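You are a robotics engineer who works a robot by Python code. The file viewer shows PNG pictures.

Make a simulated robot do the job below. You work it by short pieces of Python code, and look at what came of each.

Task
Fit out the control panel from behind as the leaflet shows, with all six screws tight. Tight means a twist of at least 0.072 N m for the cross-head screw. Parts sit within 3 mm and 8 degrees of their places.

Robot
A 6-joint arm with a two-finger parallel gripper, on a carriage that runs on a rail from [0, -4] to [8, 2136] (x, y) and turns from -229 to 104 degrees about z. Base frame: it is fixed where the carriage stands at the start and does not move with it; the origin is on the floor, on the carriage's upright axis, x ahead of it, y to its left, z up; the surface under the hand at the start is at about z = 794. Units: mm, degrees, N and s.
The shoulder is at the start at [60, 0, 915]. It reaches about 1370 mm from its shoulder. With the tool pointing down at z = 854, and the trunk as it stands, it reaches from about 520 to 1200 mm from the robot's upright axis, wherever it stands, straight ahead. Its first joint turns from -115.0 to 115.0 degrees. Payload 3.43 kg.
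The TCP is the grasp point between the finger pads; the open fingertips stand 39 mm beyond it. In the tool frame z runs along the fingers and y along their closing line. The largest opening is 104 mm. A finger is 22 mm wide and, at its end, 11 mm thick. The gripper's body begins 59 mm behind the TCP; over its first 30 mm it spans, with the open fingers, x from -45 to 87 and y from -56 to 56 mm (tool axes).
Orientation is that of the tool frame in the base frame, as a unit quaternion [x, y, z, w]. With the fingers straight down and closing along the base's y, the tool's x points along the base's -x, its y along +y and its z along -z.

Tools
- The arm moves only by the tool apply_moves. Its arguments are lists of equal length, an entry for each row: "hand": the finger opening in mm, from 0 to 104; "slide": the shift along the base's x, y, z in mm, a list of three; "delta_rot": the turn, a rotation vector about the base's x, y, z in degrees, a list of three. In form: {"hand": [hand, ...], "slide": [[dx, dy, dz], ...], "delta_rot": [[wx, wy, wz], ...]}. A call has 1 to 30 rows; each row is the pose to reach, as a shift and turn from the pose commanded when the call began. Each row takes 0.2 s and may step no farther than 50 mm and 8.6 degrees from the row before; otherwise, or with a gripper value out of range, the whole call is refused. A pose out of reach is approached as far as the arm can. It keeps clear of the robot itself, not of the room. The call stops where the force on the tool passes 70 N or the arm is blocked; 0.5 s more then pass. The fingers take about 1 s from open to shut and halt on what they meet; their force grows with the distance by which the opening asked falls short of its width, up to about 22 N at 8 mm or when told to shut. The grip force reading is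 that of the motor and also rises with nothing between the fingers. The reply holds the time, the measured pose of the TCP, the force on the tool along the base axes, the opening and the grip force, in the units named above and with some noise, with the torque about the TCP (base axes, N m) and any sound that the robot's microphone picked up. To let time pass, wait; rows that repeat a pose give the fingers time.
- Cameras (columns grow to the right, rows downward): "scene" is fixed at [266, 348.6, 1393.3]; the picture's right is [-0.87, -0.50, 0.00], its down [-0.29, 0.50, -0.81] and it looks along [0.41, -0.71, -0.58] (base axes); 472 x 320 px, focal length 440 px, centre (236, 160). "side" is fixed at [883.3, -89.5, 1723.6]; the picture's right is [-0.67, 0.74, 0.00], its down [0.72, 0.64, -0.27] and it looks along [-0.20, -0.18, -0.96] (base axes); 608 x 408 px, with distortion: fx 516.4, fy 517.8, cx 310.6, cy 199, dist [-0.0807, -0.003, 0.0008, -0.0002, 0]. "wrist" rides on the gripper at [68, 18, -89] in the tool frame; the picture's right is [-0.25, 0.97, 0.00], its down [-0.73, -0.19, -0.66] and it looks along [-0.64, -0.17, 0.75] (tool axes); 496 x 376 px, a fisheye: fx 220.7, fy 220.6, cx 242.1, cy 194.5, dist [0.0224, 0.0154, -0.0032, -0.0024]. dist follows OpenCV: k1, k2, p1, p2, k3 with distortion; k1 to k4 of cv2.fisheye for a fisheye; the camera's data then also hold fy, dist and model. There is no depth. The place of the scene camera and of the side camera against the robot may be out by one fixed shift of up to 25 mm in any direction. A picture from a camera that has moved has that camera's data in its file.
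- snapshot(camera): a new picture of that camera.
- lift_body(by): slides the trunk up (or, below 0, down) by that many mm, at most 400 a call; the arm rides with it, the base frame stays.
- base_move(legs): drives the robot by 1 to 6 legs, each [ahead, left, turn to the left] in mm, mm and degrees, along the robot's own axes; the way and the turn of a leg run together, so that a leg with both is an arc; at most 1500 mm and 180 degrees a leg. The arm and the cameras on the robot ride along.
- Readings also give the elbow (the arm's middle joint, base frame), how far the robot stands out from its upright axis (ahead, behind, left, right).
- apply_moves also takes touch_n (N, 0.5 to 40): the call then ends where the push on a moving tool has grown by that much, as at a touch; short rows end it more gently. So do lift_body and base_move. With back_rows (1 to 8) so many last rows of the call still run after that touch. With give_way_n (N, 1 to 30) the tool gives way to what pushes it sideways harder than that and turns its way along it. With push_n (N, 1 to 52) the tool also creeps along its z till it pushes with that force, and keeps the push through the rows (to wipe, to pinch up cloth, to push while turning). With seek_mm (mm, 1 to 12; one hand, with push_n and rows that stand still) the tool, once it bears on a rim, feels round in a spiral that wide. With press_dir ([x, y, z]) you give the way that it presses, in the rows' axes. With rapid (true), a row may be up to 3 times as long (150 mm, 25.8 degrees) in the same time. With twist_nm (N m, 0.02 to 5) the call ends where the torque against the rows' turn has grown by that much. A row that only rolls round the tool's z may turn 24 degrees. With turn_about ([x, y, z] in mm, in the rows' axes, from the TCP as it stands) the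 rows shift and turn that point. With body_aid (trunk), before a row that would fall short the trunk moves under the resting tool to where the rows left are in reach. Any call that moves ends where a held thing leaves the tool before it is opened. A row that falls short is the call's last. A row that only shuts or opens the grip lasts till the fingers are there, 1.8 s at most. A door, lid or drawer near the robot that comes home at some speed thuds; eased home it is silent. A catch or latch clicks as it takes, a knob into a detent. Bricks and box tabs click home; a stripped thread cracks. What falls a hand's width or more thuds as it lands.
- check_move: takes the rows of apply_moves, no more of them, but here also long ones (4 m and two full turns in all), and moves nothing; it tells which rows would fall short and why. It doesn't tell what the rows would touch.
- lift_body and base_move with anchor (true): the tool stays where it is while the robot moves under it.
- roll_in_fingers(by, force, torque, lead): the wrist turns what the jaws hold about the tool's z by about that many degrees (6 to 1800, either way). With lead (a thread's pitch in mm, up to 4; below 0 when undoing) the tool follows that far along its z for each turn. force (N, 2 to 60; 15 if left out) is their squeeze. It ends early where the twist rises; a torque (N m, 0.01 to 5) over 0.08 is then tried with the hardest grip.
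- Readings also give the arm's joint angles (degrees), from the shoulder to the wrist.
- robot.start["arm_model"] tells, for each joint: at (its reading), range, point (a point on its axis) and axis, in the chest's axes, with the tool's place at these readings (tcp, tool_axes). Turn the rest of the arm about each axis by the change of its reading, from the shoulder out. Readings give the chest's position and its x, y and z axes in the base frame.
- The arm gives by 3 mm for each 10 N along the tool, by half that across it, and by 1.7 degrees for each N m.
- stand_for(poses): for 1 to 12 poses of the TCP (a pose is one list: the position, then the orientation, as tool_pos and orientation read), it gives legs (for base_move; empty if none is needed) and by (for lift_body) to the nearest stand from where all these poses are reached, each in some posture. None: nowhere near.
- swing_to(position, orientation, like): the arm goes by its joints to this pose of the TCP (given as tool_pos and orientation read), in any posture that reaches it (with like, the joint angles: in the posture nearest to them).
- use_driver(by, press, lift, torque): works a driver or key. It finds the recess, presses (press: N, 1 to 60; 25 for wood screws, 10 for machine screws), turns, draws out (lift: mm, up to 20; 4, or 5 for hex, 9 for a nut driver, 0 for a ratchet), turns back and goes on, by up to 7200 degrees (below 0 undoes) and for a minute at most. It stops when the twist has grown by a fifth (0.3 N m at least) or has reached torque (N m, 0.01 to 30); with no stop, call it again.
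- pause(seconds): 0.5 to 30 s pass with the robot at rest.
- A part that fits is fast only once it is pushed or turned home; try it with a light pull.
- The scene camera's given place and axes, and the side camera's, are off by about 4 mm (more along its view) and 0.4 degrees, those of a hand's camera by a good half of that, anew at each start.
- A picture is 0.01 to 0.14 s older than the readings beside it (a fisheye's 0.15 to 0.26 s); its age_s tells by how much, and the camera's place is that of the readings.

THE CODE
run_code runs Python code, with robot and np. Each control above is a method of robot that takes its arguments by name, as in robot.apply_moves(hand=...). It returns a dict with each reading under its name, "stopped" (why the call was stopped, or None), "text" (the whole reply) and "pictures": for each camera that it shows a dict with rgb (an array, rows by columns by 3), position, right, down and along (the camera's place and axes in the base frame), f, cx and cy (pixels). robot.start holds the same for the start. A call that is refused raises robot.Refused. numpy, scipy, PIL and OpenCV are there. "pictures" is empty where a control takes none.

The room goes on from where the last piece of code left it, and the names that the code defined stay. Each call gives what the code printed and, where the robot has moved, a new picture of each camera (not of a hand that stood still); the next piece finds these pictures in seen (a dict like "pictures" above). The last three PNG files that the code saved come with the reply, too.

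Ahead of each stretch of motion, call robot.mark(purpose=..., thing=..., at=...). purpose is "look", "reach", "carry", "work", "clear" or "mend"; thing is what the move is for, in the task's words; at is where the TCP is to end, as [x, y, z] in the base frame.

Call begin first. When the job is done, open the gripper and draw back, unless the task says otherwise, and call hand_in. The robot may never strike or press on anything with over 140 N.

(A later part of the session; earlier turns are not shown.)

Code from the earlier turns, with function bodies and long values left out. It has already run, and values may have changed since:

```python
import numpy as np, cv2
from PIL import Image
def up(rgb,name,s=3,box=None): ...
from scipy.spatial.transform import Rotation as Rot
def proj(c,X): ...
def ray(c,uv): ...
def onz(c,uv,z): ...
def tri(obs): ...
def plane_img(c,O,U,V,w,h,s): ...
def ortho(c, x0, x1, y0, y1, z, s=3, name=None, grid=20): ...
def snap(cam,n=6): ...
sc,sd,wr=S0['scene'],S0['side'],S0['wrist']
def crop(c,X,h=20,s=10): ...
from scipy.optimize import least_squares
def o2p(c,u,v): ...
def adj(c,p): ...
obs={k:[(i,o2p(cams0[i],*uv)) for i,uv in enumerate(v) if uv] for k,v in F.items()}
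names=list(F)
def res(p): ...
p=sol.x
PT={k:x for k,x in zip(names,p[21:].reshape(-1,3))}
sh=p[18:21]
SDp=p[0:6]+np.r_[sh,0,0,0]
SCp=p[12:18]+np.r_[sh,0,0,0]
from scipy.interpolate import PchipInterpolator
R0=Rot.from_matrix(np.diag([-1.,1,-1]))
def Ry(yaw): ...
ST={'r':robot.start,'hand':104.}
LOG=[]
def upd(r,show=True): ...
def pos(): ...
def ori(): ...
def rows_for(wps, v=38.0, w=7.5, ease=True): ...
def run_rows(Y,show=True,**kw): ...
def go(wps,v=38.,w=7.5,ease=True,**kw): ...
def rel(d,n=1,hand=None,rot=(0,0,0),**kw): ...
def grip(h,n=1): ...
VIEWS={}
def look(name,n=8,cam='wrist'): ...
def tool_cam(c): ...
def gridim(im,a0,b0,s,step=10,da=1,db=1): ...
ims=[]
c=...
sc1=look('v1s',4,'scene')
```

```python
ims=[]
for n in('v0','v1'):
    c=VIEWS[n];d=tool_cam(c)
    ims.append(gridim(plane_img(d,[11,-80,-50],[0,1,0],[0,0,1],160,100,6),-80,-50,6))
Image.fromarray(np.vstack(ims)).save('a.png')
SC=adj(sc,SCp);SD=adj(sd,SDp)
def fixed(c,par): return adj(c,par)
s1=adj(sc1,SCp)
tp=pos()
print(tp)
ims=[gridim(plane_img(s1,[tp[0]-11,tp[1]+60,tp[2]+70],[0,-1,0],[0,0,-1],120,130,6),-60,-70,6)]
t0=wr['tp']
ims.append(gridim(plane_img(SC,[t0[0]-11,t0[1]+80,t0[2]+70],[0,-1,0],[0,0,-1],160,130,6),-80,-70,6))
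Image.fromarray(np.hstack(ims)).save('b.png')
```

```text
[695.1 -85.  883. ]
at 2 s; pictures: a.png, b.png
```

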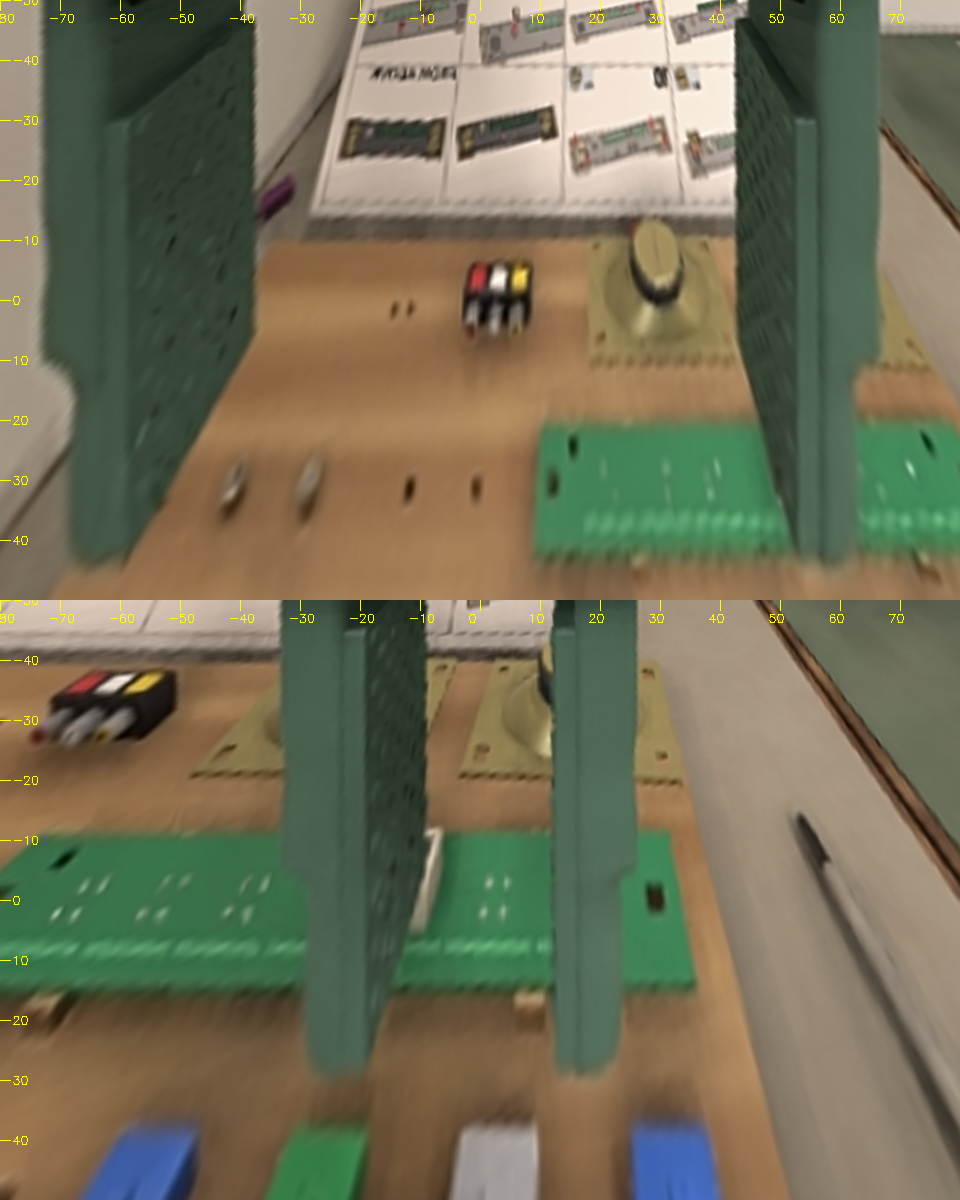

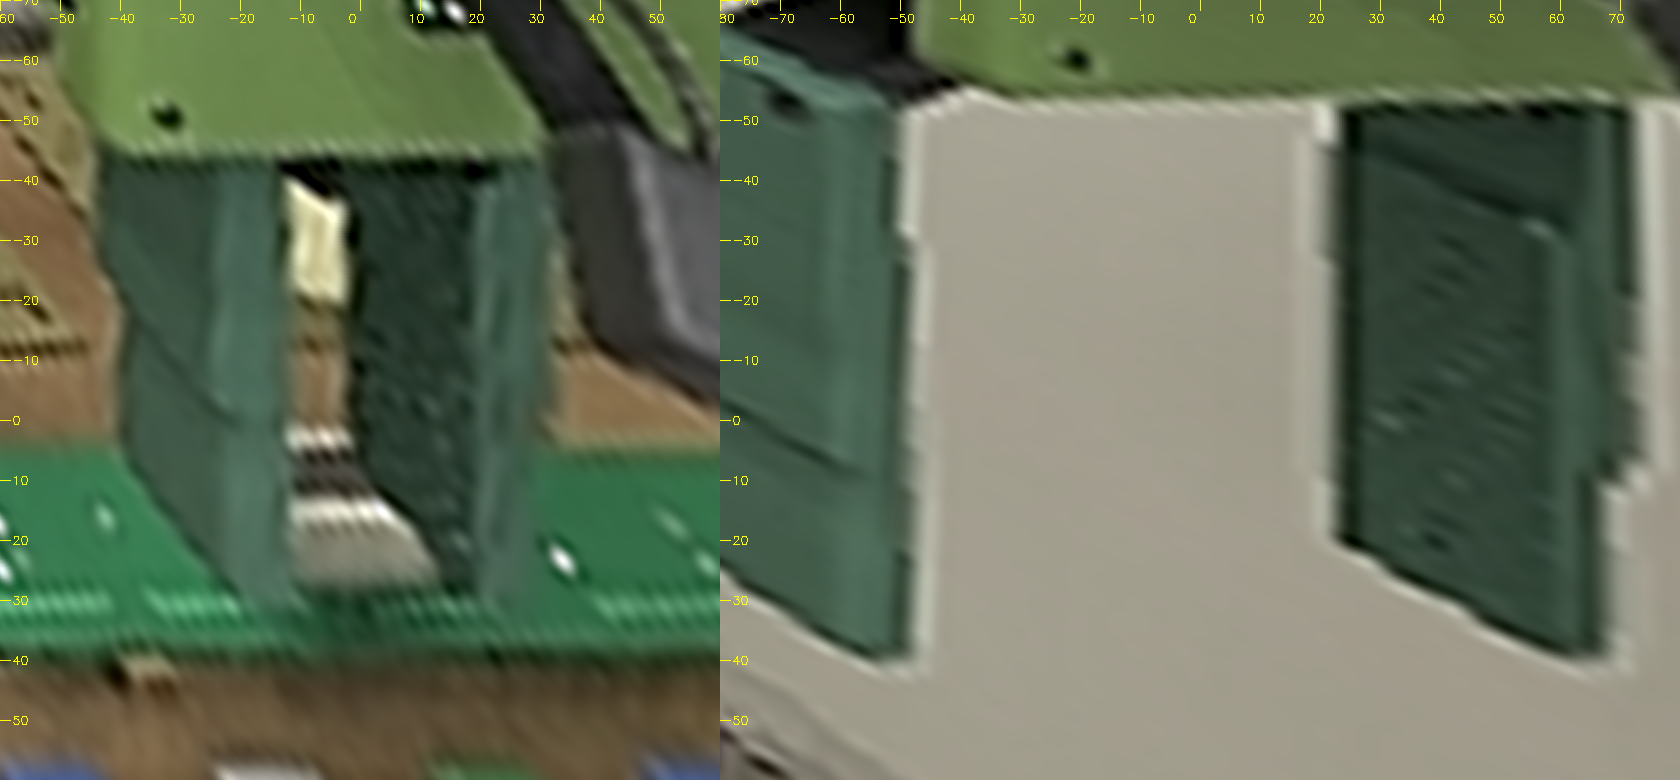

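```python
from scipy.sparse import lil_matrix
from scipy import ndimage as ndi
# given tool->camera transform (mean over readings)
def camM(c): return np.c_[c['right'],c['down'],c['along']]
def camR(c): return Rot.from_matrix(camM(c))
def mean_given():
    L=[tool_cam(c) for c in VIEWS.values() if c.get('model')=='fisheye']
    return np.mean([d['position'] for d in L],0),Rot.concatenate([camR(d) for d in L]).mean()
G=list(mean_given())
HE=np.zeros(6)
def toolpose(c):
    Rt=camR(c)*G[1].inv();return c['position']-Rt.apply(G[0]),Rt
def cal(c,he=None,dv=None):
    he=HE if he is None else he
    tp,Rt=toolpose(c)
    if dv is not None: tp=tp+dv[:3];Rt=Rot.from_rotvec(dv[3:])*Rt
    d=dict(c);d['position']=tp+Rt.apply(G[0]+he[:3]);M=(Rt*Rot.from_rotvec(he[3:])*G[1]).as_matrix()
    d['right'],d['down'],d['along']=M.T;d['TP']=tp;d['TR']=Rt;return d
def intool(c,he=None):
    he=HE if he is None else he
    d=dict(c);d['position']=G[0]+he[:3];M=(Rot.from_rotvec(he[3:])*G[1]).as_matrix();d['right'],d['down'],d['along']=M.T;return d
OBS={'side':{},'scene':{},'v0':{},'v1':{}}
for k,L in obs.items():
    for i,uv in L: OBS[['side','v0','scene'][i]][k]=uv
for k,(u,v) in {'h1':(755.5,880.5),'h2':(895.5,880.5),'h3':(1035,880.5),'h4':(1174.5,880.5),'h5':(1313.5,881),'bL':(650,883),'sL1':(464,768),'p1':(247,241),'p3':(1350,195),'p4':(1406,246),
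 'blueA':(270,458),'greyA':(478,459),'green':(686,460),'blueB':(894,461),'red':(1307,462),'switch':(533,597)}.items():
    OBS['v1'][k]=proj(VIEWS['v1'],[780-v/5.5,-u/5.5,801])
FO=[]
for n,L in {'v0':[(-58.7,43.8,-1,0),(52.7,44.2,1,0),(-58.3,-30,-1,1),(52.7,-30,1,1)],'v1':[(-18.7,29.3,-1,0),(12.3,29.3,1,0),(-18.7,-45,-1,1),(12.3,-45.3,1,1)]}.items():
    for y,z,sg,top in L: FO.append((n,proj(tool_cam(VIEWS[n]),[11,y,z]),sg,top))
DV={};FP=np.array([0.7,70,25.,11.]);ZP={}
def BA(show=True):
    global HE,SDp,SCp,FP
    vs=[v for v in OBS if v not in('side','scene')]
    cnt={}
    for v in OBS:
        for k in OBS[v]:cnt[k]=cnt.get(k,0)+1
    nm=[k for k in cnt if cnt[k]>=2 or k in ZP];ix={k:i for i,k in enumerate(nm)}
    o=22+6*len(vs)
    x0=np.r_[HE,SDp,SCp,FP,np.concatenate([DV.get(v,np.zeros(6)) for v in vs]),np.concatenate([PT[k] for k in nm])]
    OB={v:(np.array([ix[k] for k in OBS[v] if k in ix]),np.array([OBS[v][k] for k in OBS[v] if k in ix])) for v in OBS}
    def f(x,det=False):
        X=x[o:].reshape(-1,3);r=[];D={}
        for v in OBS:
            if len(OB[v][0])==0: continue
            if v=='side':c=adj(sd,x[6:12])
            elif v=='scene':c=adj(sc,x[12:18])
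            else:j=22+6*vs.index(v);c=cal(VIEWS[v],x[:6],x[j:j+6])
            e=proj(c,X[OB[v][0]])-OB[v][1];D[v]=e;r.append(e.ravel()/0.3)
        if det:return D
        ct=intool(wr,x[:6]);e,Lp,z1,hw=x[18:22]
        for n,uv,sg,top in FO:
            r.append((proj(ct,[hw,sg*(VIEWS[n]['w']/2+e),(39 if n=='v0' else z1)-top*Lp])-uv)/0.6)
        r+=[x[:3]/2.5,x[3:6]/0.004,x[6:9]/15,(x[6:9]-x[12:15])/6,x[9:12]/0.007,x[15:18]/0.007,[(hw-10.7)/0.4]]
        r.append((x[22:o].reshape(-1,6)/np.array([.2,.2,.2,.001,.001,.001])).ravel())
        r.append(np.array([(X[ix[k],2]-z)/s for k,(z,s) in ZP.items() if k in ix]))
        return np.concatenate(r)
    s=least_squares(f,x0,loss='soft_l1',x_scale='jac',max_nfev=25);x=s.x
    HE,SDp,SCp,FP=x[:6],x[6:12],x[12:18],x[18:22]
    for j,v in enumerate(vs):DV[v]=x[22+6*j:28+6*j]
    for k in nm:PT[k]=x[o:].reshape(-1,3)[ix[k]]
    if show:
        print('cam in tool',np.round(G[0]+HE[:3],2),'rot',np.round(np.degrees(HE[3:]),2),'FP',np.round(FP,2))
        for v,e in f(x,True).items():print(v,len(e),'rms %.2f'%np.sqrt((e**2).mean()),np.round(np.r_[DV[v][:3],np.degrees(DV[v][3:])],2) if v in DV else '')
def show(*ks):
    for k in (ks or PT):print(k,np.round(PT[k],1),end='; ')
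    print()
BA();show()
print(toolpose(VIEWS['v1'])[0])
```

```text
cam in tool [ 65.85  19.18 -88.56] rot [ 0.11 -0.32  0.18] FP [ 0.86 70.   25.01 10.74]
side 48 rms 0.14 
scene 47 rms 0.25 
v0 46 rms 0.11 [ 0.1  -0.02  0.02 -0.01 -0.05 -0.04]
v1 16 rms 0.08 [-0.1   0.02 -0.02  0.    0.02  0.02]
h1 [ 623.2 -137.4  793.3]; h2 [ 623.1 -163.8  793.1]; h3 [ 623.  -189.9  793.2]; h4 [ 622.9 -216.2  793. ]; h5 [ 622.8 -242.4  793. ]; h6 [ 622.7 -268.7  792.8]; h7 [ 622.5 -296.6  793. ]; h8 [ 621.8 -367.1  793. ]; bL [ 623.3 -113.3  808. ]; bR [ 622.2 -323.2  807.6]; sL1 [643.8 -82.1 801.1]; sL2 [563.3 -41.2 800.5]; sR1 [ 641.5 -455.3  801.1]; sR2 [ 561.1 -414.5  800.5]; t1 [ 741.1 -293.   790.4]; t2 [ 741.1 -327.2  790.1]; t3 [ 798.6 -355.1  790.3]; t4 [ 798.8 -366.2  789.9]; p1 [739.5 -43.2 799.6]; p2 [748.7 -55.4 799.5]; p3 [ 747.5 -243.2  799.7]; p4 [ 738.3 -253.5  799.7]; blueA [699.5 -47.3 800.7]; greyA [699.2 -84.7 800.8]; green [ 699.1 -122.2  800.7]; blueB [ 698.9 -159.6  800.6]; red [ 698.5 -234.2  800.7]; yellow [ 698.1 -271.5  800.9]; greyB [ 669.5 -376.6  802.7]; tip [772.4  22.6 783. ]; switch [671.1 -92.5 814.3]; rcaW [ 798.9 -295.2  810.8]; spk2 [ 805.5 -187.3  821.5]; pink [ 557.3 -494.4  794.6]; scr1 [ 697.5 -375.1  802.3]; scr2 [ 697.3 -413.   802.3]; scr3 [ 697.  -450.7  802.9]; scr4 [ 738.1 -375.7  802.9]; scr5 [ 738.  -413.1  803.2]; scr6 [ 738.  -450.8  803.4]; tabc [ 524.8 -528.   775.9]; trayc [ 832.  -477.4  790.4]; panc1 [659.  -26.9 807. ]; panc2 [548.  -27.8 808.3]; rA [ 566.8 -176.6  800.4]; rB [ 566.7 -209.   799.8]; jA [ 564.2 -268.1  800.2]; jB [ 564.4 -278.9  800.5]; 
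[695.00707975 -85.0319023  883.31117438]
at 2 s; pictures: none, as the robot has not moved
```

```python
print(list(ST['r']['pictures']))
def camnow():
    P_=ST['r'].get('pictures') or {}
    if 'wrist' not in P_:
        ST['r']['pictures']=dict(P_);ST['r']['pictures']['wrist']=robot.snapshot(camera='wrist')['pictures']['wrist']
    return ST['r']['pictures']['wrist']
def pos(): return toolpose(camnow())[0]
def ori(): return toolpose(camnow())[1]
def look(name,n=8,cam='wrist'):
    c=snap(cam,n);c['tp']=np.array(ST['r']['tool_pos']);c['tq']=ST['r']['orientation'];c['w']=ST['r']['grip_width']
    if cam=='wrist':VIEWS[name]=c
    return c
def pp(): print('pose',np.round(pos(),2),np.round((ori()*R0.inv()).as_euler('zyx',degrees=True),2))
robot.mark(purpose='reach',thing='grey button on the tray',at=[698.5,-84.7,816.5])
go([([698.5,-84.7,845],Ry(-0.3),27),([698.5,-84.7,824],None,27)],v=25)
pp()
c=look('v2');up(c['rgb'],'a.png',6,(140,60,360,260))
```

```text
[]
t 3.4 pos [698.0, -84.3, 824.7] ypr [-0.23 -0.34  0.34] F [1.0, 0.6, -0.5] M [0.03, -0.02, -0.03] w 27.7 gf 0.1 stop: None
    {"joints allow a turn about the tool's z of": [180.0, -160.0]}
pose [697.9  -83.14 823.78] [-0.15 -0.25  0.06]
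at 3 s; pictures: scene, wrist, side, a.png
```

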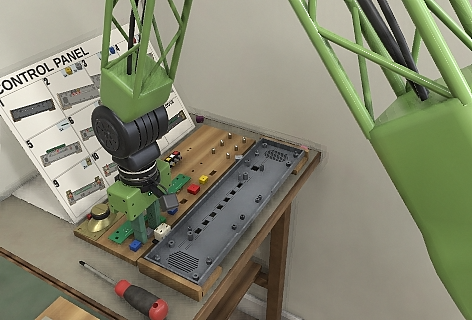

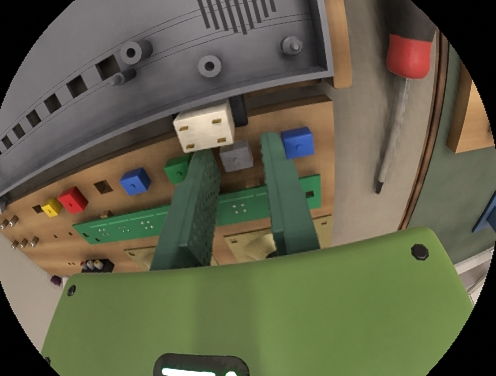

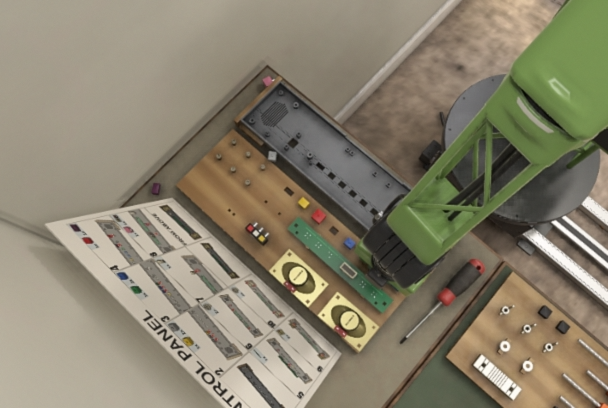

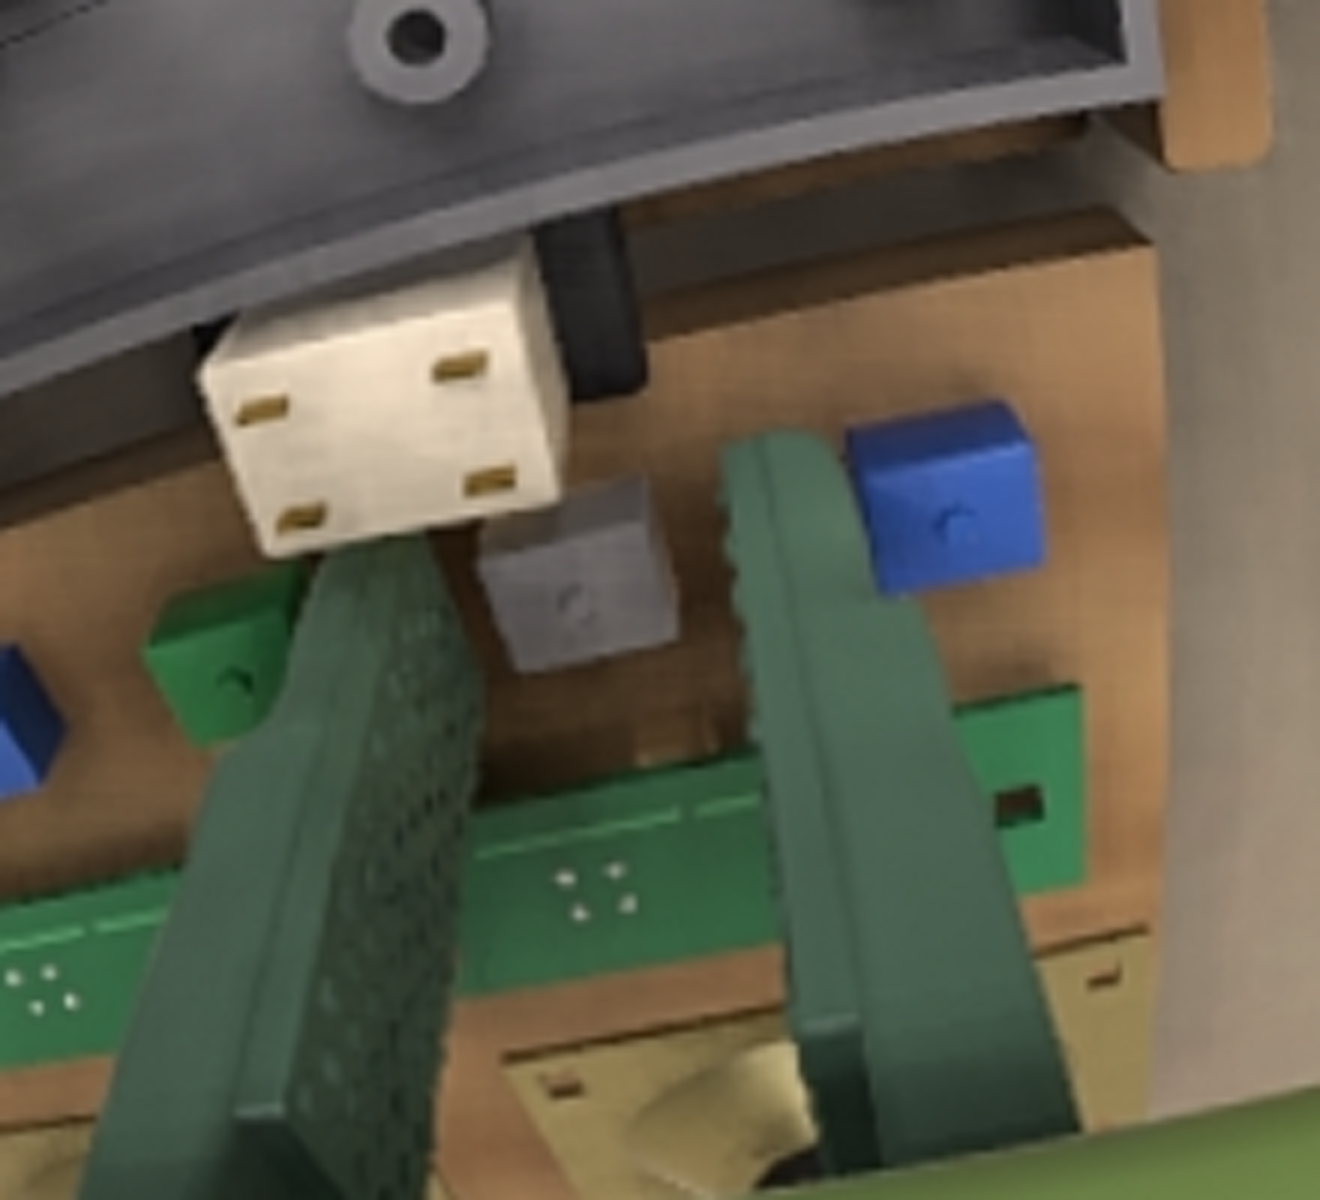

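```python
SZ={**{'h%d'%i:(5.2,6.7) for i in range(1,7)},'h7':(4.5,9),'h8':(8,8),**{k:(2.2,2.2) for k in('bL','bR','sL1','sL2','sR1','sR2')},
    **{k:(2.0,2.0) for k in('t1','t2','t3','t4')},'p1':(2.6,2.6),'p4':(2.6,2.6),'p2':(2.2,2.2),'p3':(2.2,2.2),**{k:(1.6,1.6) for k in('rA','rB','jA','jB')}}
def blob(c,X,hs,m=2.0,s=8,search=2.5):
    X=np.array(X,float);hx,hy=hs
    A=hx+m+search;B=hy+m+search
    im=plane_img(c,[X[0]+A,X[1]+B,X[2]],[0,-1,0],[-1,0,0],2*B,2*A,s);g=im.astype(float).sum(2)
    ii,jj=np.mgrid[:g.shape[0],:g.shape[1]]
    # matched filter, then centroid at half level
    k1=(int(2*hx*s)|1,int(2*hy*s)|1);k2=(int(2*(hx+m)*s)|1,int(2*(hy+m)*s)|1)
    a=ndi.uniform_filter(g,k1);b=(ndi.uniform_filter(g,k2)*k2[0]*k2[1]-a*k1[0]*k1[1])/(k2[0]*k2[1]-k1[0]*k1[1])
    sco=b-a;sco[(abs(ii-A*s)>search*s)|(abs(jj-B*s)>search*s)]=-1e9
    i,j=np.unravel_index(sco.argmax(),sco.shape)
    for _ in range(3):
        win=(abs(ii-i)<=(hx+1.1)*s)&(abs(jj-j)<=(hy+1.1)*s)
        ring=(abs(ii-i)<=(hx+m)*s)&(abs(jj-j)<=(hy+m)*s)&~((abs(ii-i)<=(hx+.7)*s)&(abs(jj-j)<=(hy+.7)*s))
        core=(abs(ii-i)<=hx*s*.7)&(abs(jj-j)<=hy*s*.7)
        hi=np.median(g[ring]);lo=np.percentile(g[core],70)
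        w_=np.clip(((hi+lo)/2-g)/max(hi-lo,1)*2.5+.5,0,1)*win
        if w_.sum()==0:return None,0,im
        i=(w_*ii).sum()/w_.sum();j=(w_*jj).sum()/w_.sum()
    Y=np.array([X[0]+A-i/s,X[1]+B-j/s,X[2]])
    im=im.copy();cv2.rectangle(im,(int(j-hy*s),int(i-hx*s)),(int(j+hy*s),int(i+hx*s)),(255,255,0),1)
    return Y,(hi-lo)/hi,im
def auto(v,keys,name='a.png',store=True,search=2.5):
    c=cal(VIEWS[v],dv=DV.get(v));tiles=[];OBS.setdefault(v,{});out={}
    for k in keys:
        uv=proj(c,PT[k])
        if not(3<uv[0]<493 and 3<uv[1]<373): continue
        Y,con,im=blob(c,PT[k],SZ[k],search=search)
        if Y is None: continue
        if store: OBS[v][k]=proj(c,Y)
        out[k]=Y
        im=cv2.resize(im,(150,150));cv2.putText(im,v+' '+k,(2,12),0,.45,(0,255,255),1);cv2.putText(im,'%.1f %.1f c%.2f'%(*(Y-PT[k])[:2],con),(2,145),0,.4,(0,255,255),1);tiles.append(im)
    ST['tiles']=ST.get('tiles',[])+tiles
    return out
def tiles(name='a.png'):
    T=ST.pop('tiles',[]);T+= [np.zeros((150,150,3),np.uint8)]*(-len(T)%10)
    if T: Image.fromarray(np.vstack([np.hstack(T[i:i+10]) for i in range(0,len(T),10)])).save(name)
HK=['h%d'%i for i in range(1,9)]
auto('v0',HK+['bL','bR','sL1','sL2','sR1','sR2','t1','t2','p1','p2','p3','p4','rA','rB'])
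auto('v1',HK[:6]+['bL','sL1','p1','p3','p4','rA','rB','t1','t2'])
auto('v2',HK[:5]+['bL','sL1','p1','p4'])
tiles()
ortho(cal(VIEWS['v2']),600,760,-180,-20,800.8,8,'b.png',10);
```

```text
at 3 s; pictures: a.png, b.png
```

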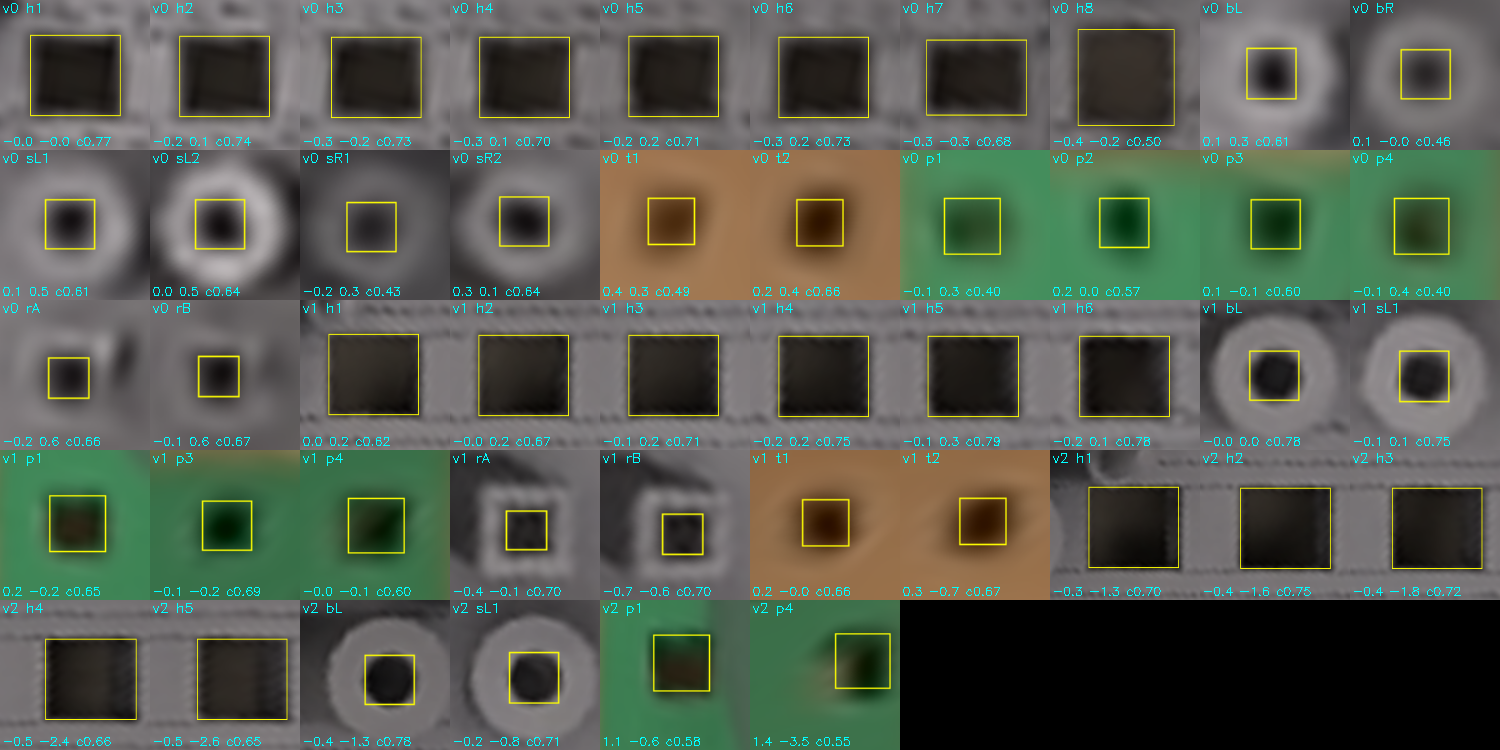

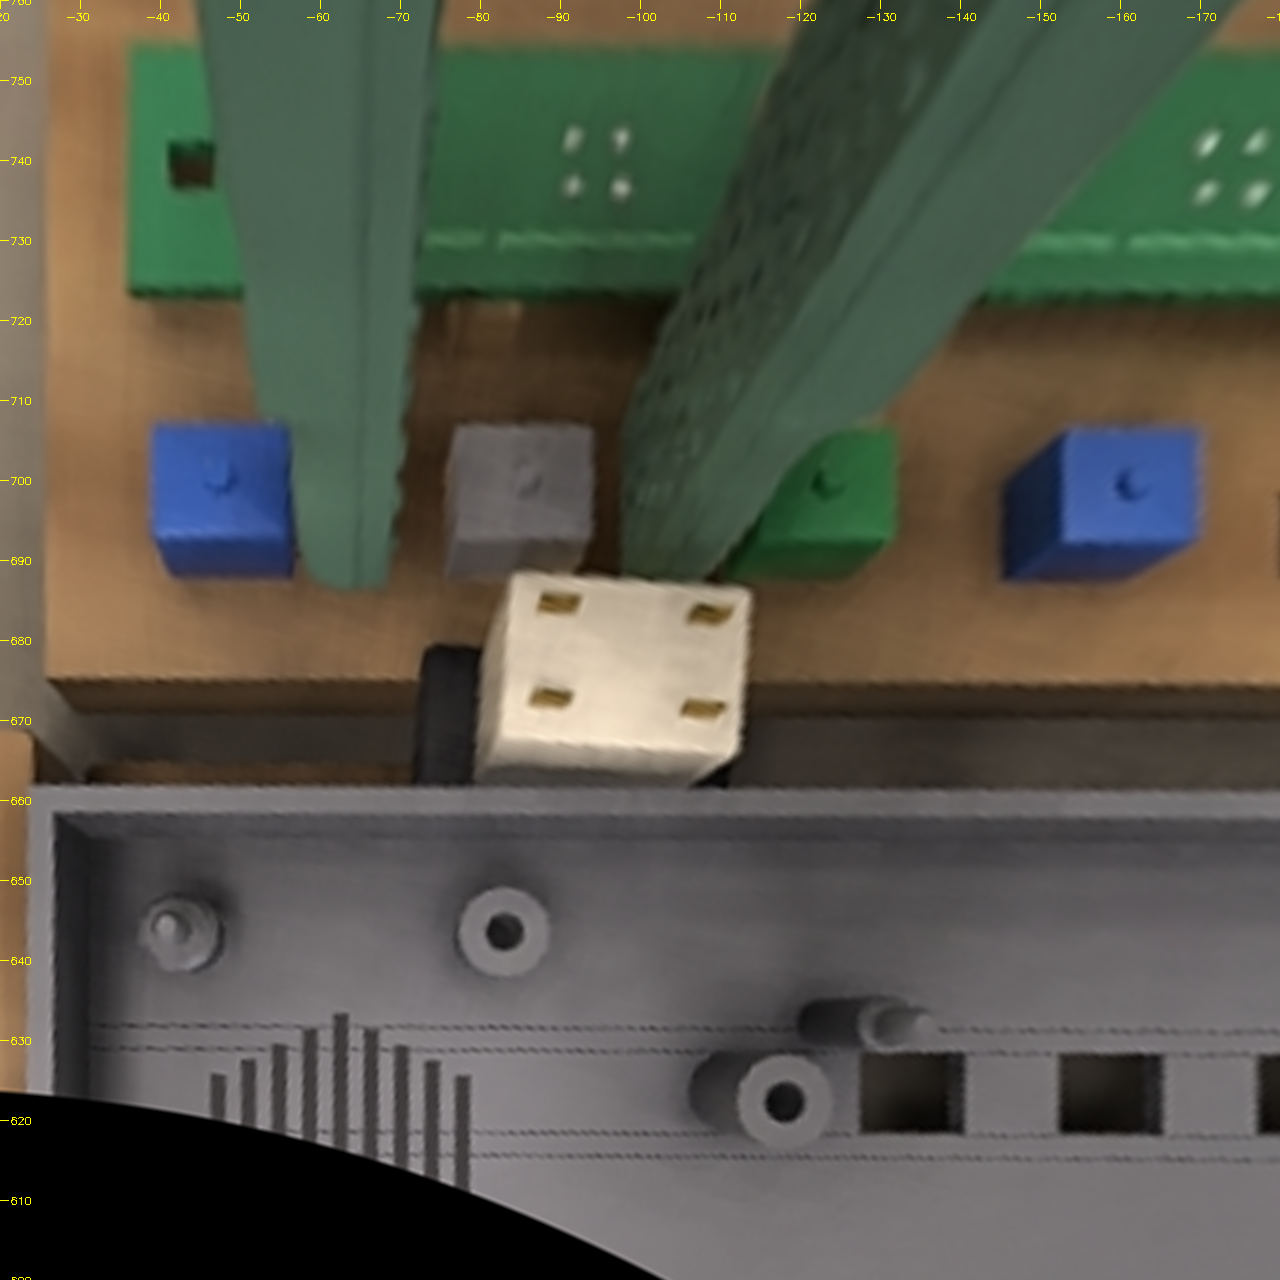

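```python
def toolpose(c):
    Rt=camR(c)*G[1].inv();tp=c['position']-Rt.apply(G[0])
    if 'tp' in c:
        Rt=Rot.concatenate([Rt,Rot.from_quat(c['tq'])]).mean();tp=(tp+c['tp'])/2
    return tp,Rt
def curpose():
    r=ST['r']
    if 'fix' in r: return r['fix']
    c=dict(camnow());c['tp']=np.array(r['tool_pos']);c['tq']=r['orientation'];return toolpose(c)
def pos(): return curpose()[0].copy()
def ori(): return curpose()[1]
SIG=np.array([.33,.33,.33,.002,.002,.002])
def BA(show=True):
    global HE,SDp,SCp,FP
    G[:]=mean_given()
    vs=[v for v in OBS if v not in('side','scene') and len(OBS[v])]
    cnt={}
    for v in OBS:
        for k in OBS[v]:cnt[k]=cnt.get(k,0)+1
    nm=[k for k in cnt if cnt[k]>=2 or k in ZP];ix={k:i for i,k in enumerate(nm)}
    o=22+6*len(vs)
    x0=np.r_[HE,SDp,SCp,FP,np.concatenate([DV.get(v,np.zeros(6)) for v in vs]),np.concatenate([PT[k] for k in nm])]
    OB={v:(np.array([ix[k] for k in OBS[v] if k in ix],int),np.array([OBS[v][k] for k in OBS[v] if k in ix])) for v in OBS if len(OBS[v])}
    TPs={v:toolpose(VIEWS[v]) for v in vs};TPs={v:(a,b.as_matrix()) for v,(a,b) in TPs.items()};G1=G[1].as_matrix()
    zk=[k for k in ZP if k in ix]
    def f(x,det=False):
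        X=x[o:].reshape(-1,3);r=[];D={};Mh=cv2.Rodrigues(x[3:6])[0]@G1;ph=G[0]+x[:3]
        for v in OB:
            if v=='side':c=adj(sd,x[6:12])
            elif v=='scene':c=adj(sc,x[12:18])
            else:
                j=22+6*vs.index(v);Rt=cv2.Rodrigues(x[j+3:j+6])[0]@TPs[v][1];c=dict(VIEWS[v]);c['position']=TPs[v][0]+x[j:j+3]+Rt@ph;c['right'],c['down'],c['along']=(Rt@Mh).T
            e=proj(c,X[OB[v][0]])-OB[v][1];D[v]=e;r.append(e.ravel()/(0.35 if v in('side','scene') else 0.2))
        if det:return D
        ct=intool(wr,x[:6]);e,Lp,z1,hw=x[18:22]
        for n,uv,sg,top in FO:
            r.append((proj(ct,[hw,sg*(VIEWS[n]['w']/2+e),(39 if n=='v0' else z1)-top*Lp])-uv)/0.6)
        r+=[x[:3]/2.5,x[3:6]/0.004,x[6:9]/15,(x[6:9]-x[12:15])/6,x[9:12]/0.007,x[15:18]/0.007,[(hw-10.7)/0.4]]
        r.append((x[22:o].reshape(-1,6)/SIG).ravel())
        r.append(np.array([(X[ix[k],2]-ZP[k][0])/ZP[k][1] for k in zk]))
        return np.concatenate(r)
    s=least_squares(f,x0,loss='soft_l1',x_scale='jac',max_nfev=12);x=s.x
    HE,SDp,SCp,FP=x[:6],x[6:12],x[12:18],x[18:22]
    for j,v in enumerate(vs):DV[v]=x[22+6*j:28+6*j]
    for k in nm:PT[k]=x[o:].reshape(-1,3)[ix[k]]
    if show:
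        print('cam in tool',np.round(G[0]+HE[:3],2),'rot',np.round(np.degrees(HE[3:]),2),'FP',np.round(FP,2))
        for v,e in f(x,True).items():print(v,len(e),'rms %.2f max %.2f'%(np.sqrt((e**2).mean()),abs(e).max()),np.round(np.r_[DV[v][:3],np.degrees(DV[v][3:])],2) if v in DV else '')
def C(v): return cal(VIEWS[v],dv=DV.get(v))
def fix(v): c=C(v);ST['r']['fix']=(c['TP'],c['TR']);pp()
del OBS['v2']['p4'],OBS['v2']['p1']
for k,(u,v) in {'blueA':(221,482),'greyA':(524,482),'blueB':(1132,485)}.items(): OBS['v2'][k]=proj(cal(VIEWS['v2']),[760-v/8,-20-u/8,800.8]) if k!='greyA' else OBS['v2'].get(k,proj(cal(VIEWS['v2']),[760-v/8,-20-u/8,800.8]))
BA();show(*HK,'bL','sL1','blueA','greyA','green','blueB','p1','t1');fix('v2')
```

```text
cam in tool [ 65.77  19.17 -88.66] rot [ 0.05 -0.28  0.15] FP [ 0.85 70.05 25.   10.75]
side 48 rms 0.16 max 0.73 
scene 47 rms 0.27 max 1.99 
v0 46 rms 0.07 max 0.26 [ 0.19  0.01  0.   -0.   -0.05 -0.02]
v1 21 rms 0.10 max 0.31 [-0.22 -0.37  0.57 -0.06  0.08  0.05]
v2 10 rms 0.08 max 0.15 [ 0.01  0.37 -0.69  0.01 -0.09 -0.07]
h1 [ 623.  -137.8  794.6]; h2 [ 622.8 -164.1  794.5]; h3 [ 622.7 -190.3  794.3]; h4 [ 622.6 -216.3  794.4]; h5 [ 622.4 -242.5  794.3]; h6 [ 622.4 -268.7  794.3]; h7 [ 622.2 -297.   794.2]; h8 [ 621.5 -367.2  794.4]; bL [ 623.1 -113.8  809.9]; sL1 [643.3 -82.8 803.3]; blueA [698.9 -47.8 801.8]; greyA [698.8 -85.1 801.9]; green [ 698.6 -122.7  801.8]; blueB [ 698.5 -160.   801.8]; p1 [738.9 -43.9 800.8]; t1 [ 741.  -292.8  791.7]; 
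pose [697.98 -83.55 823.71] [-0.27 -0.4   0.25]
at 3 s; pictures: none, as the robot has not moved
```

```python
go([([698.6,-85.1,816.7],None,23.5)],v=5,touch_n=4);pp()
grip(9)
c=look('g1');up(c['rgb'],'a.png',6,(140,60,360,260));pp()
```

```text
t 4.6 pos [698.3, -85.4, 819.4] ypr [-0.23 -0.34  0.34] F [0.0, 0.4, 0.5] M [0.0, -0.01, -0.02] w 23.4 gf 0.0 stop: stopped in row 2: the force on the tool changed by as much as was asked; the commanded pose now lies on the row's line, as far along as the tool got
    {"joints allow a turn about the tool's z of": [180.0, -160.0], 'stopped in row 2': "the force on the tool changed by as much as was asked; the commanded pose now lies on the row's line, as far along as the tool got"}
pose [699.28 -85.41 818.68] [-0.25 -0.33  0.22]
t 5.4 pos [698.3, -85.4, 819.4] ypr [-0.23 -0.34  0.34] F [-1.3, 1.3, 0.2] M [-0.01, 0.0, 0.0] w 16.7 gf 16.5 stop: None
    {'mean force': [0.28, 0.17, 0.27], "joints allow a turn about the tool's z of": [180.0, -160.0]}
pose [699.28 -85.41 818.63] [-0.25 -0.33  0.23]
at 5 s; pictures: scene, wrist, side, a.png
```

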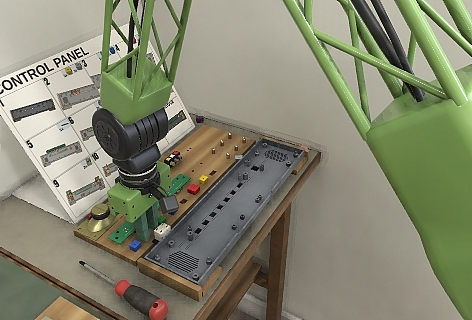

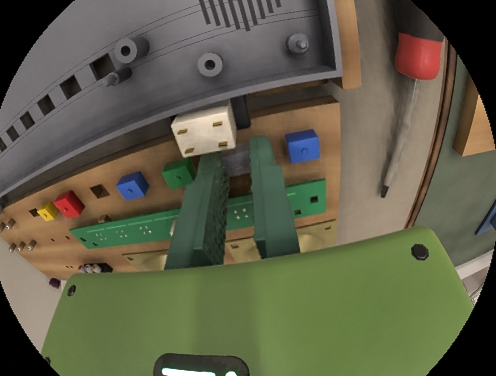

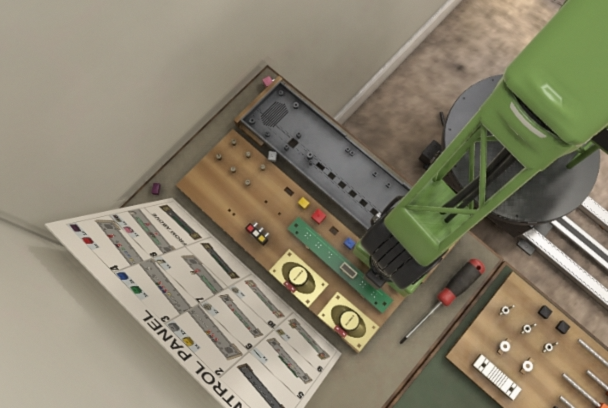

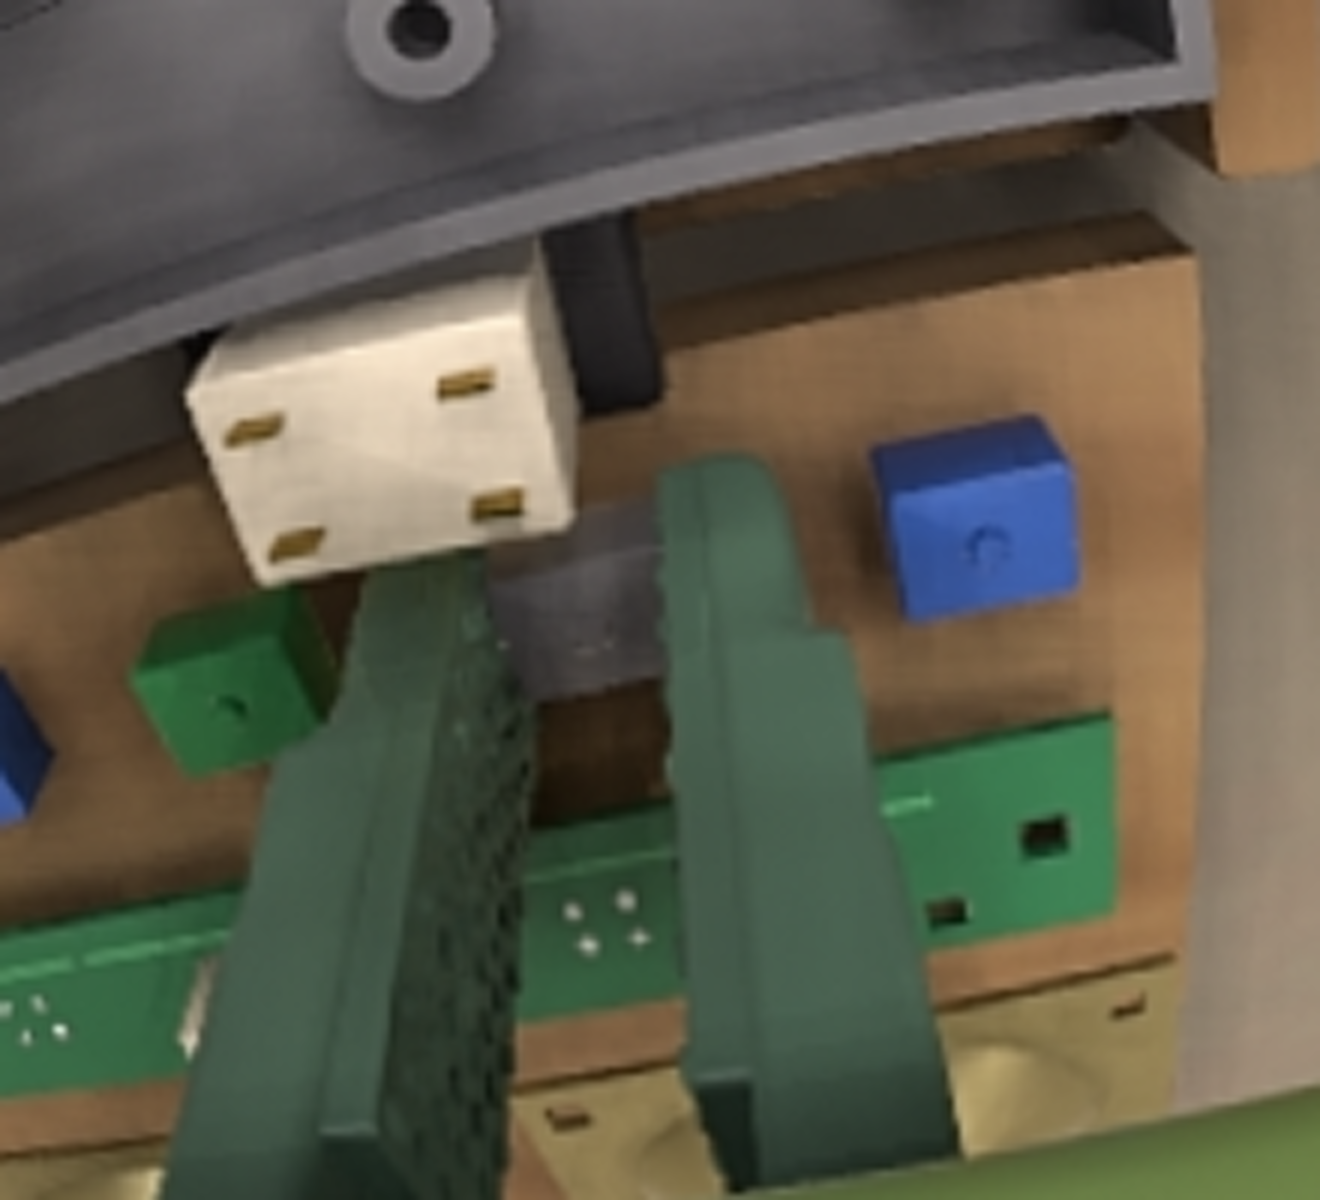

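```python
for v in VIEWS:
    c=VIEWS[v];d=tool_cam(c);print(v,c['tp'],c['position'],np.round(d['position'],2),np.round((camR(d)*G[1].inv()).as_rotvec(degrees=True),2))
auto('g1',HK[:4]+['bL','sL1','p1','p2']);tiles()
BA();fix('g1');show(*HK,'bL','sL1','blueA','greyA','green','blueB','p1','t1')
def fingerview(v,name='b.png',x=10.75):
    Image.fromarray(gridim(plane_img(intool(VIEWS[v]),[x,-40,-20],[0,1,0],[0,0,1],80,80,12),-40,-20,12,5)).save(name)
fingerview('g1')
print(ST['r']['joint angles'],ST['r']['chest position'])
```

```text
v0 [ 628.8 -256.7 1075.6] [ 560.4 -239.9 1166.5] [ 68.4   16.62 -90.93] [-0.15  0.08 -0.03]
v1 [695.1 -85.  883. ] [626.6 -67.8 974.5] [ 68.9   16.88 -91.26] [-0.04 -0.14  0.08]
v1s [695.1 -85.  883. ] [ 266.   348.6 1393.3] [ 432.    431.72 -509.44] [ 91.68  69.57 -95.96]
v2 [698.  -84.3 824.7] [628.9 -66.3 914.6] [ 68.63  18.26 -90.2 ] [ 0.19  0.06 -0.05]
g1 [698.3 -85.4 819.4] [631.2 -68.  908.3] [ 66.64  17.67 -89.2 ] [0.23 0.02 0.04]
cam in tool [ 65.33  19.26 -88.22] rot [ 0.05 -0.27  0.15] FP [ 0.78 69.79 25.05 10.51]
side 48 rms 0.16 max 0.70 
scene 47 rms 0.27 max 1.99 
v0 46 rms 0.07 max 0.26 [ 0.16  0.05  0.19  0.01 -0.05 -0.03]
v1 21 rms 0.11 max 0.33 [-0.26 -0.39  0.76 -0.07  0.09  0.03]
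v2 10 rms 0.10 max 0.27 [-0.07  0.35 -0.52 -0.01 -0.05 -0.07]
g1 8 rms 0.11 max 0.39 [-0.16  0.56 -1.78  0.04  0.03  0.07]
pose [698.87 -84.85 817.04] [-0.18 -0.31  0.29]
h1 [ 623.1 -137.9  794.6]; h2 [ 622.9 -164.1  794.5]; h3 [ 622.7 -190.4  794.4]; h4 [ 622.6 -216.4  794.5]; h5 [ 622.5 -242.5  794.4]; h6 [ 622.4 -268.7  794.4]; h7 [ 622.3 -297.   794.3]; h8 [ 621.5 -367.2  794.4]; bL [ 623.1 -113.8  809.9]; sL1 [643.4 -82.8 803.2]; blueA [698.9 -47.8 801.8]; greyA [698.8 -85.2 801.9]; green [ 698.7 -122.7  801.8]; blueB [ 698.5 -160.1  801.8]; p1 [738.9 -44.2 801.3]; t1 [ 741.  -292.9  791.7]; 
[7.7, 35.6, 0.0, 124.0, 0.6, 20.1, -8.1] [-0.8, -0.4, 913.5]
at 5 s; pictures: a.png, b.png
```

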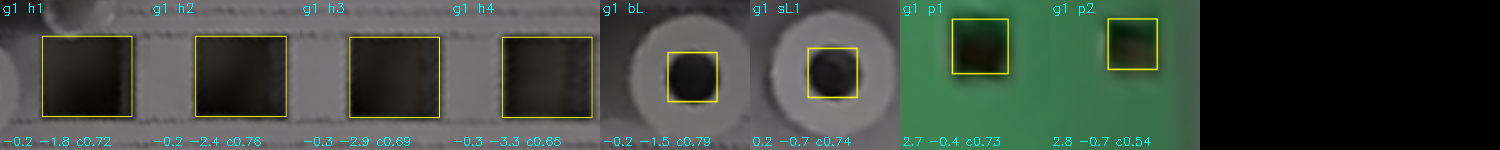

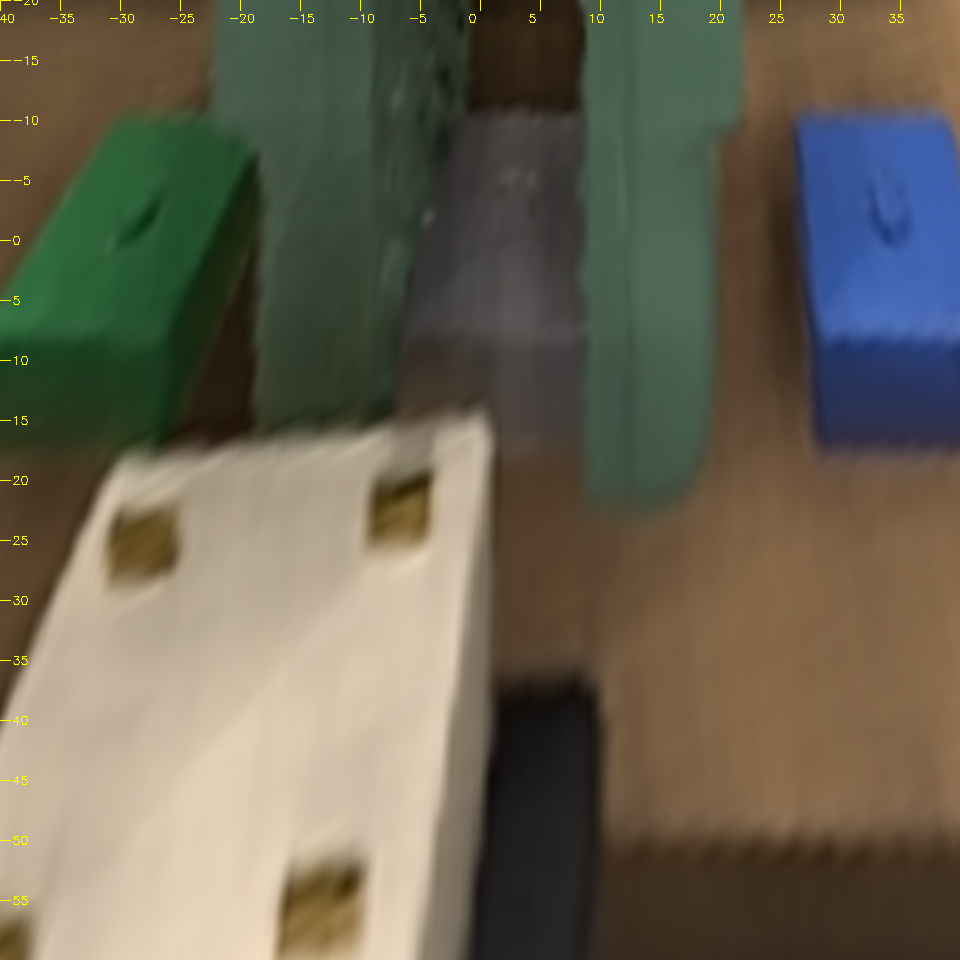

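```python
SIG=np.array([.6,.6,.6,.002,.002,.002])
del VIEWS['v1s']
tipz=np.poly1d(np.polyfit([16.7,27.7,104.1],[22,25.05,39],2))
def held(X): return ori().inv().apply(np.array(X,float)-pos())
HB=held(PT['greyA']);print(HB)
robot.mark(purpose='carry',thing='grey button',at=[622.9,-164.1,820])
p0=pos()
go([(p0+[0,0,18],None,None),(p0+[-6,-12,42],None,None),([635,-155,860],None,None),([622.9,-164.1,846],None,None),([622.9,-164.1,837],None,None)],v=26)
c=look('c1');up(c['rgb'],'b.png',6,(140,60,360,260));pp()
auto('c1',['h1','h3','h4','h5','h6','bL','sL1','bR','p3','t1'],search=3.5);tiles()
```

```text
[ 0.12003545 -0.38537982 15.1539362 ]
t 7.3 pos [621.4, -165.1, 837.1] ypr [-0.23 -0.34  0.34] F [-0.1, 0.1, 0.5] M [0.02, -0.01, 0.03] w 16.7 gf 17.0 stop: None
    {"joints allow a turn about the tool's z of": [190.0, -150.0]}
pose [ 621.86 -165.4   836.68] [-0.19 -0.31  0.28]
at 7 s; pictures: scene, wrist, side, b.png, a.png
```

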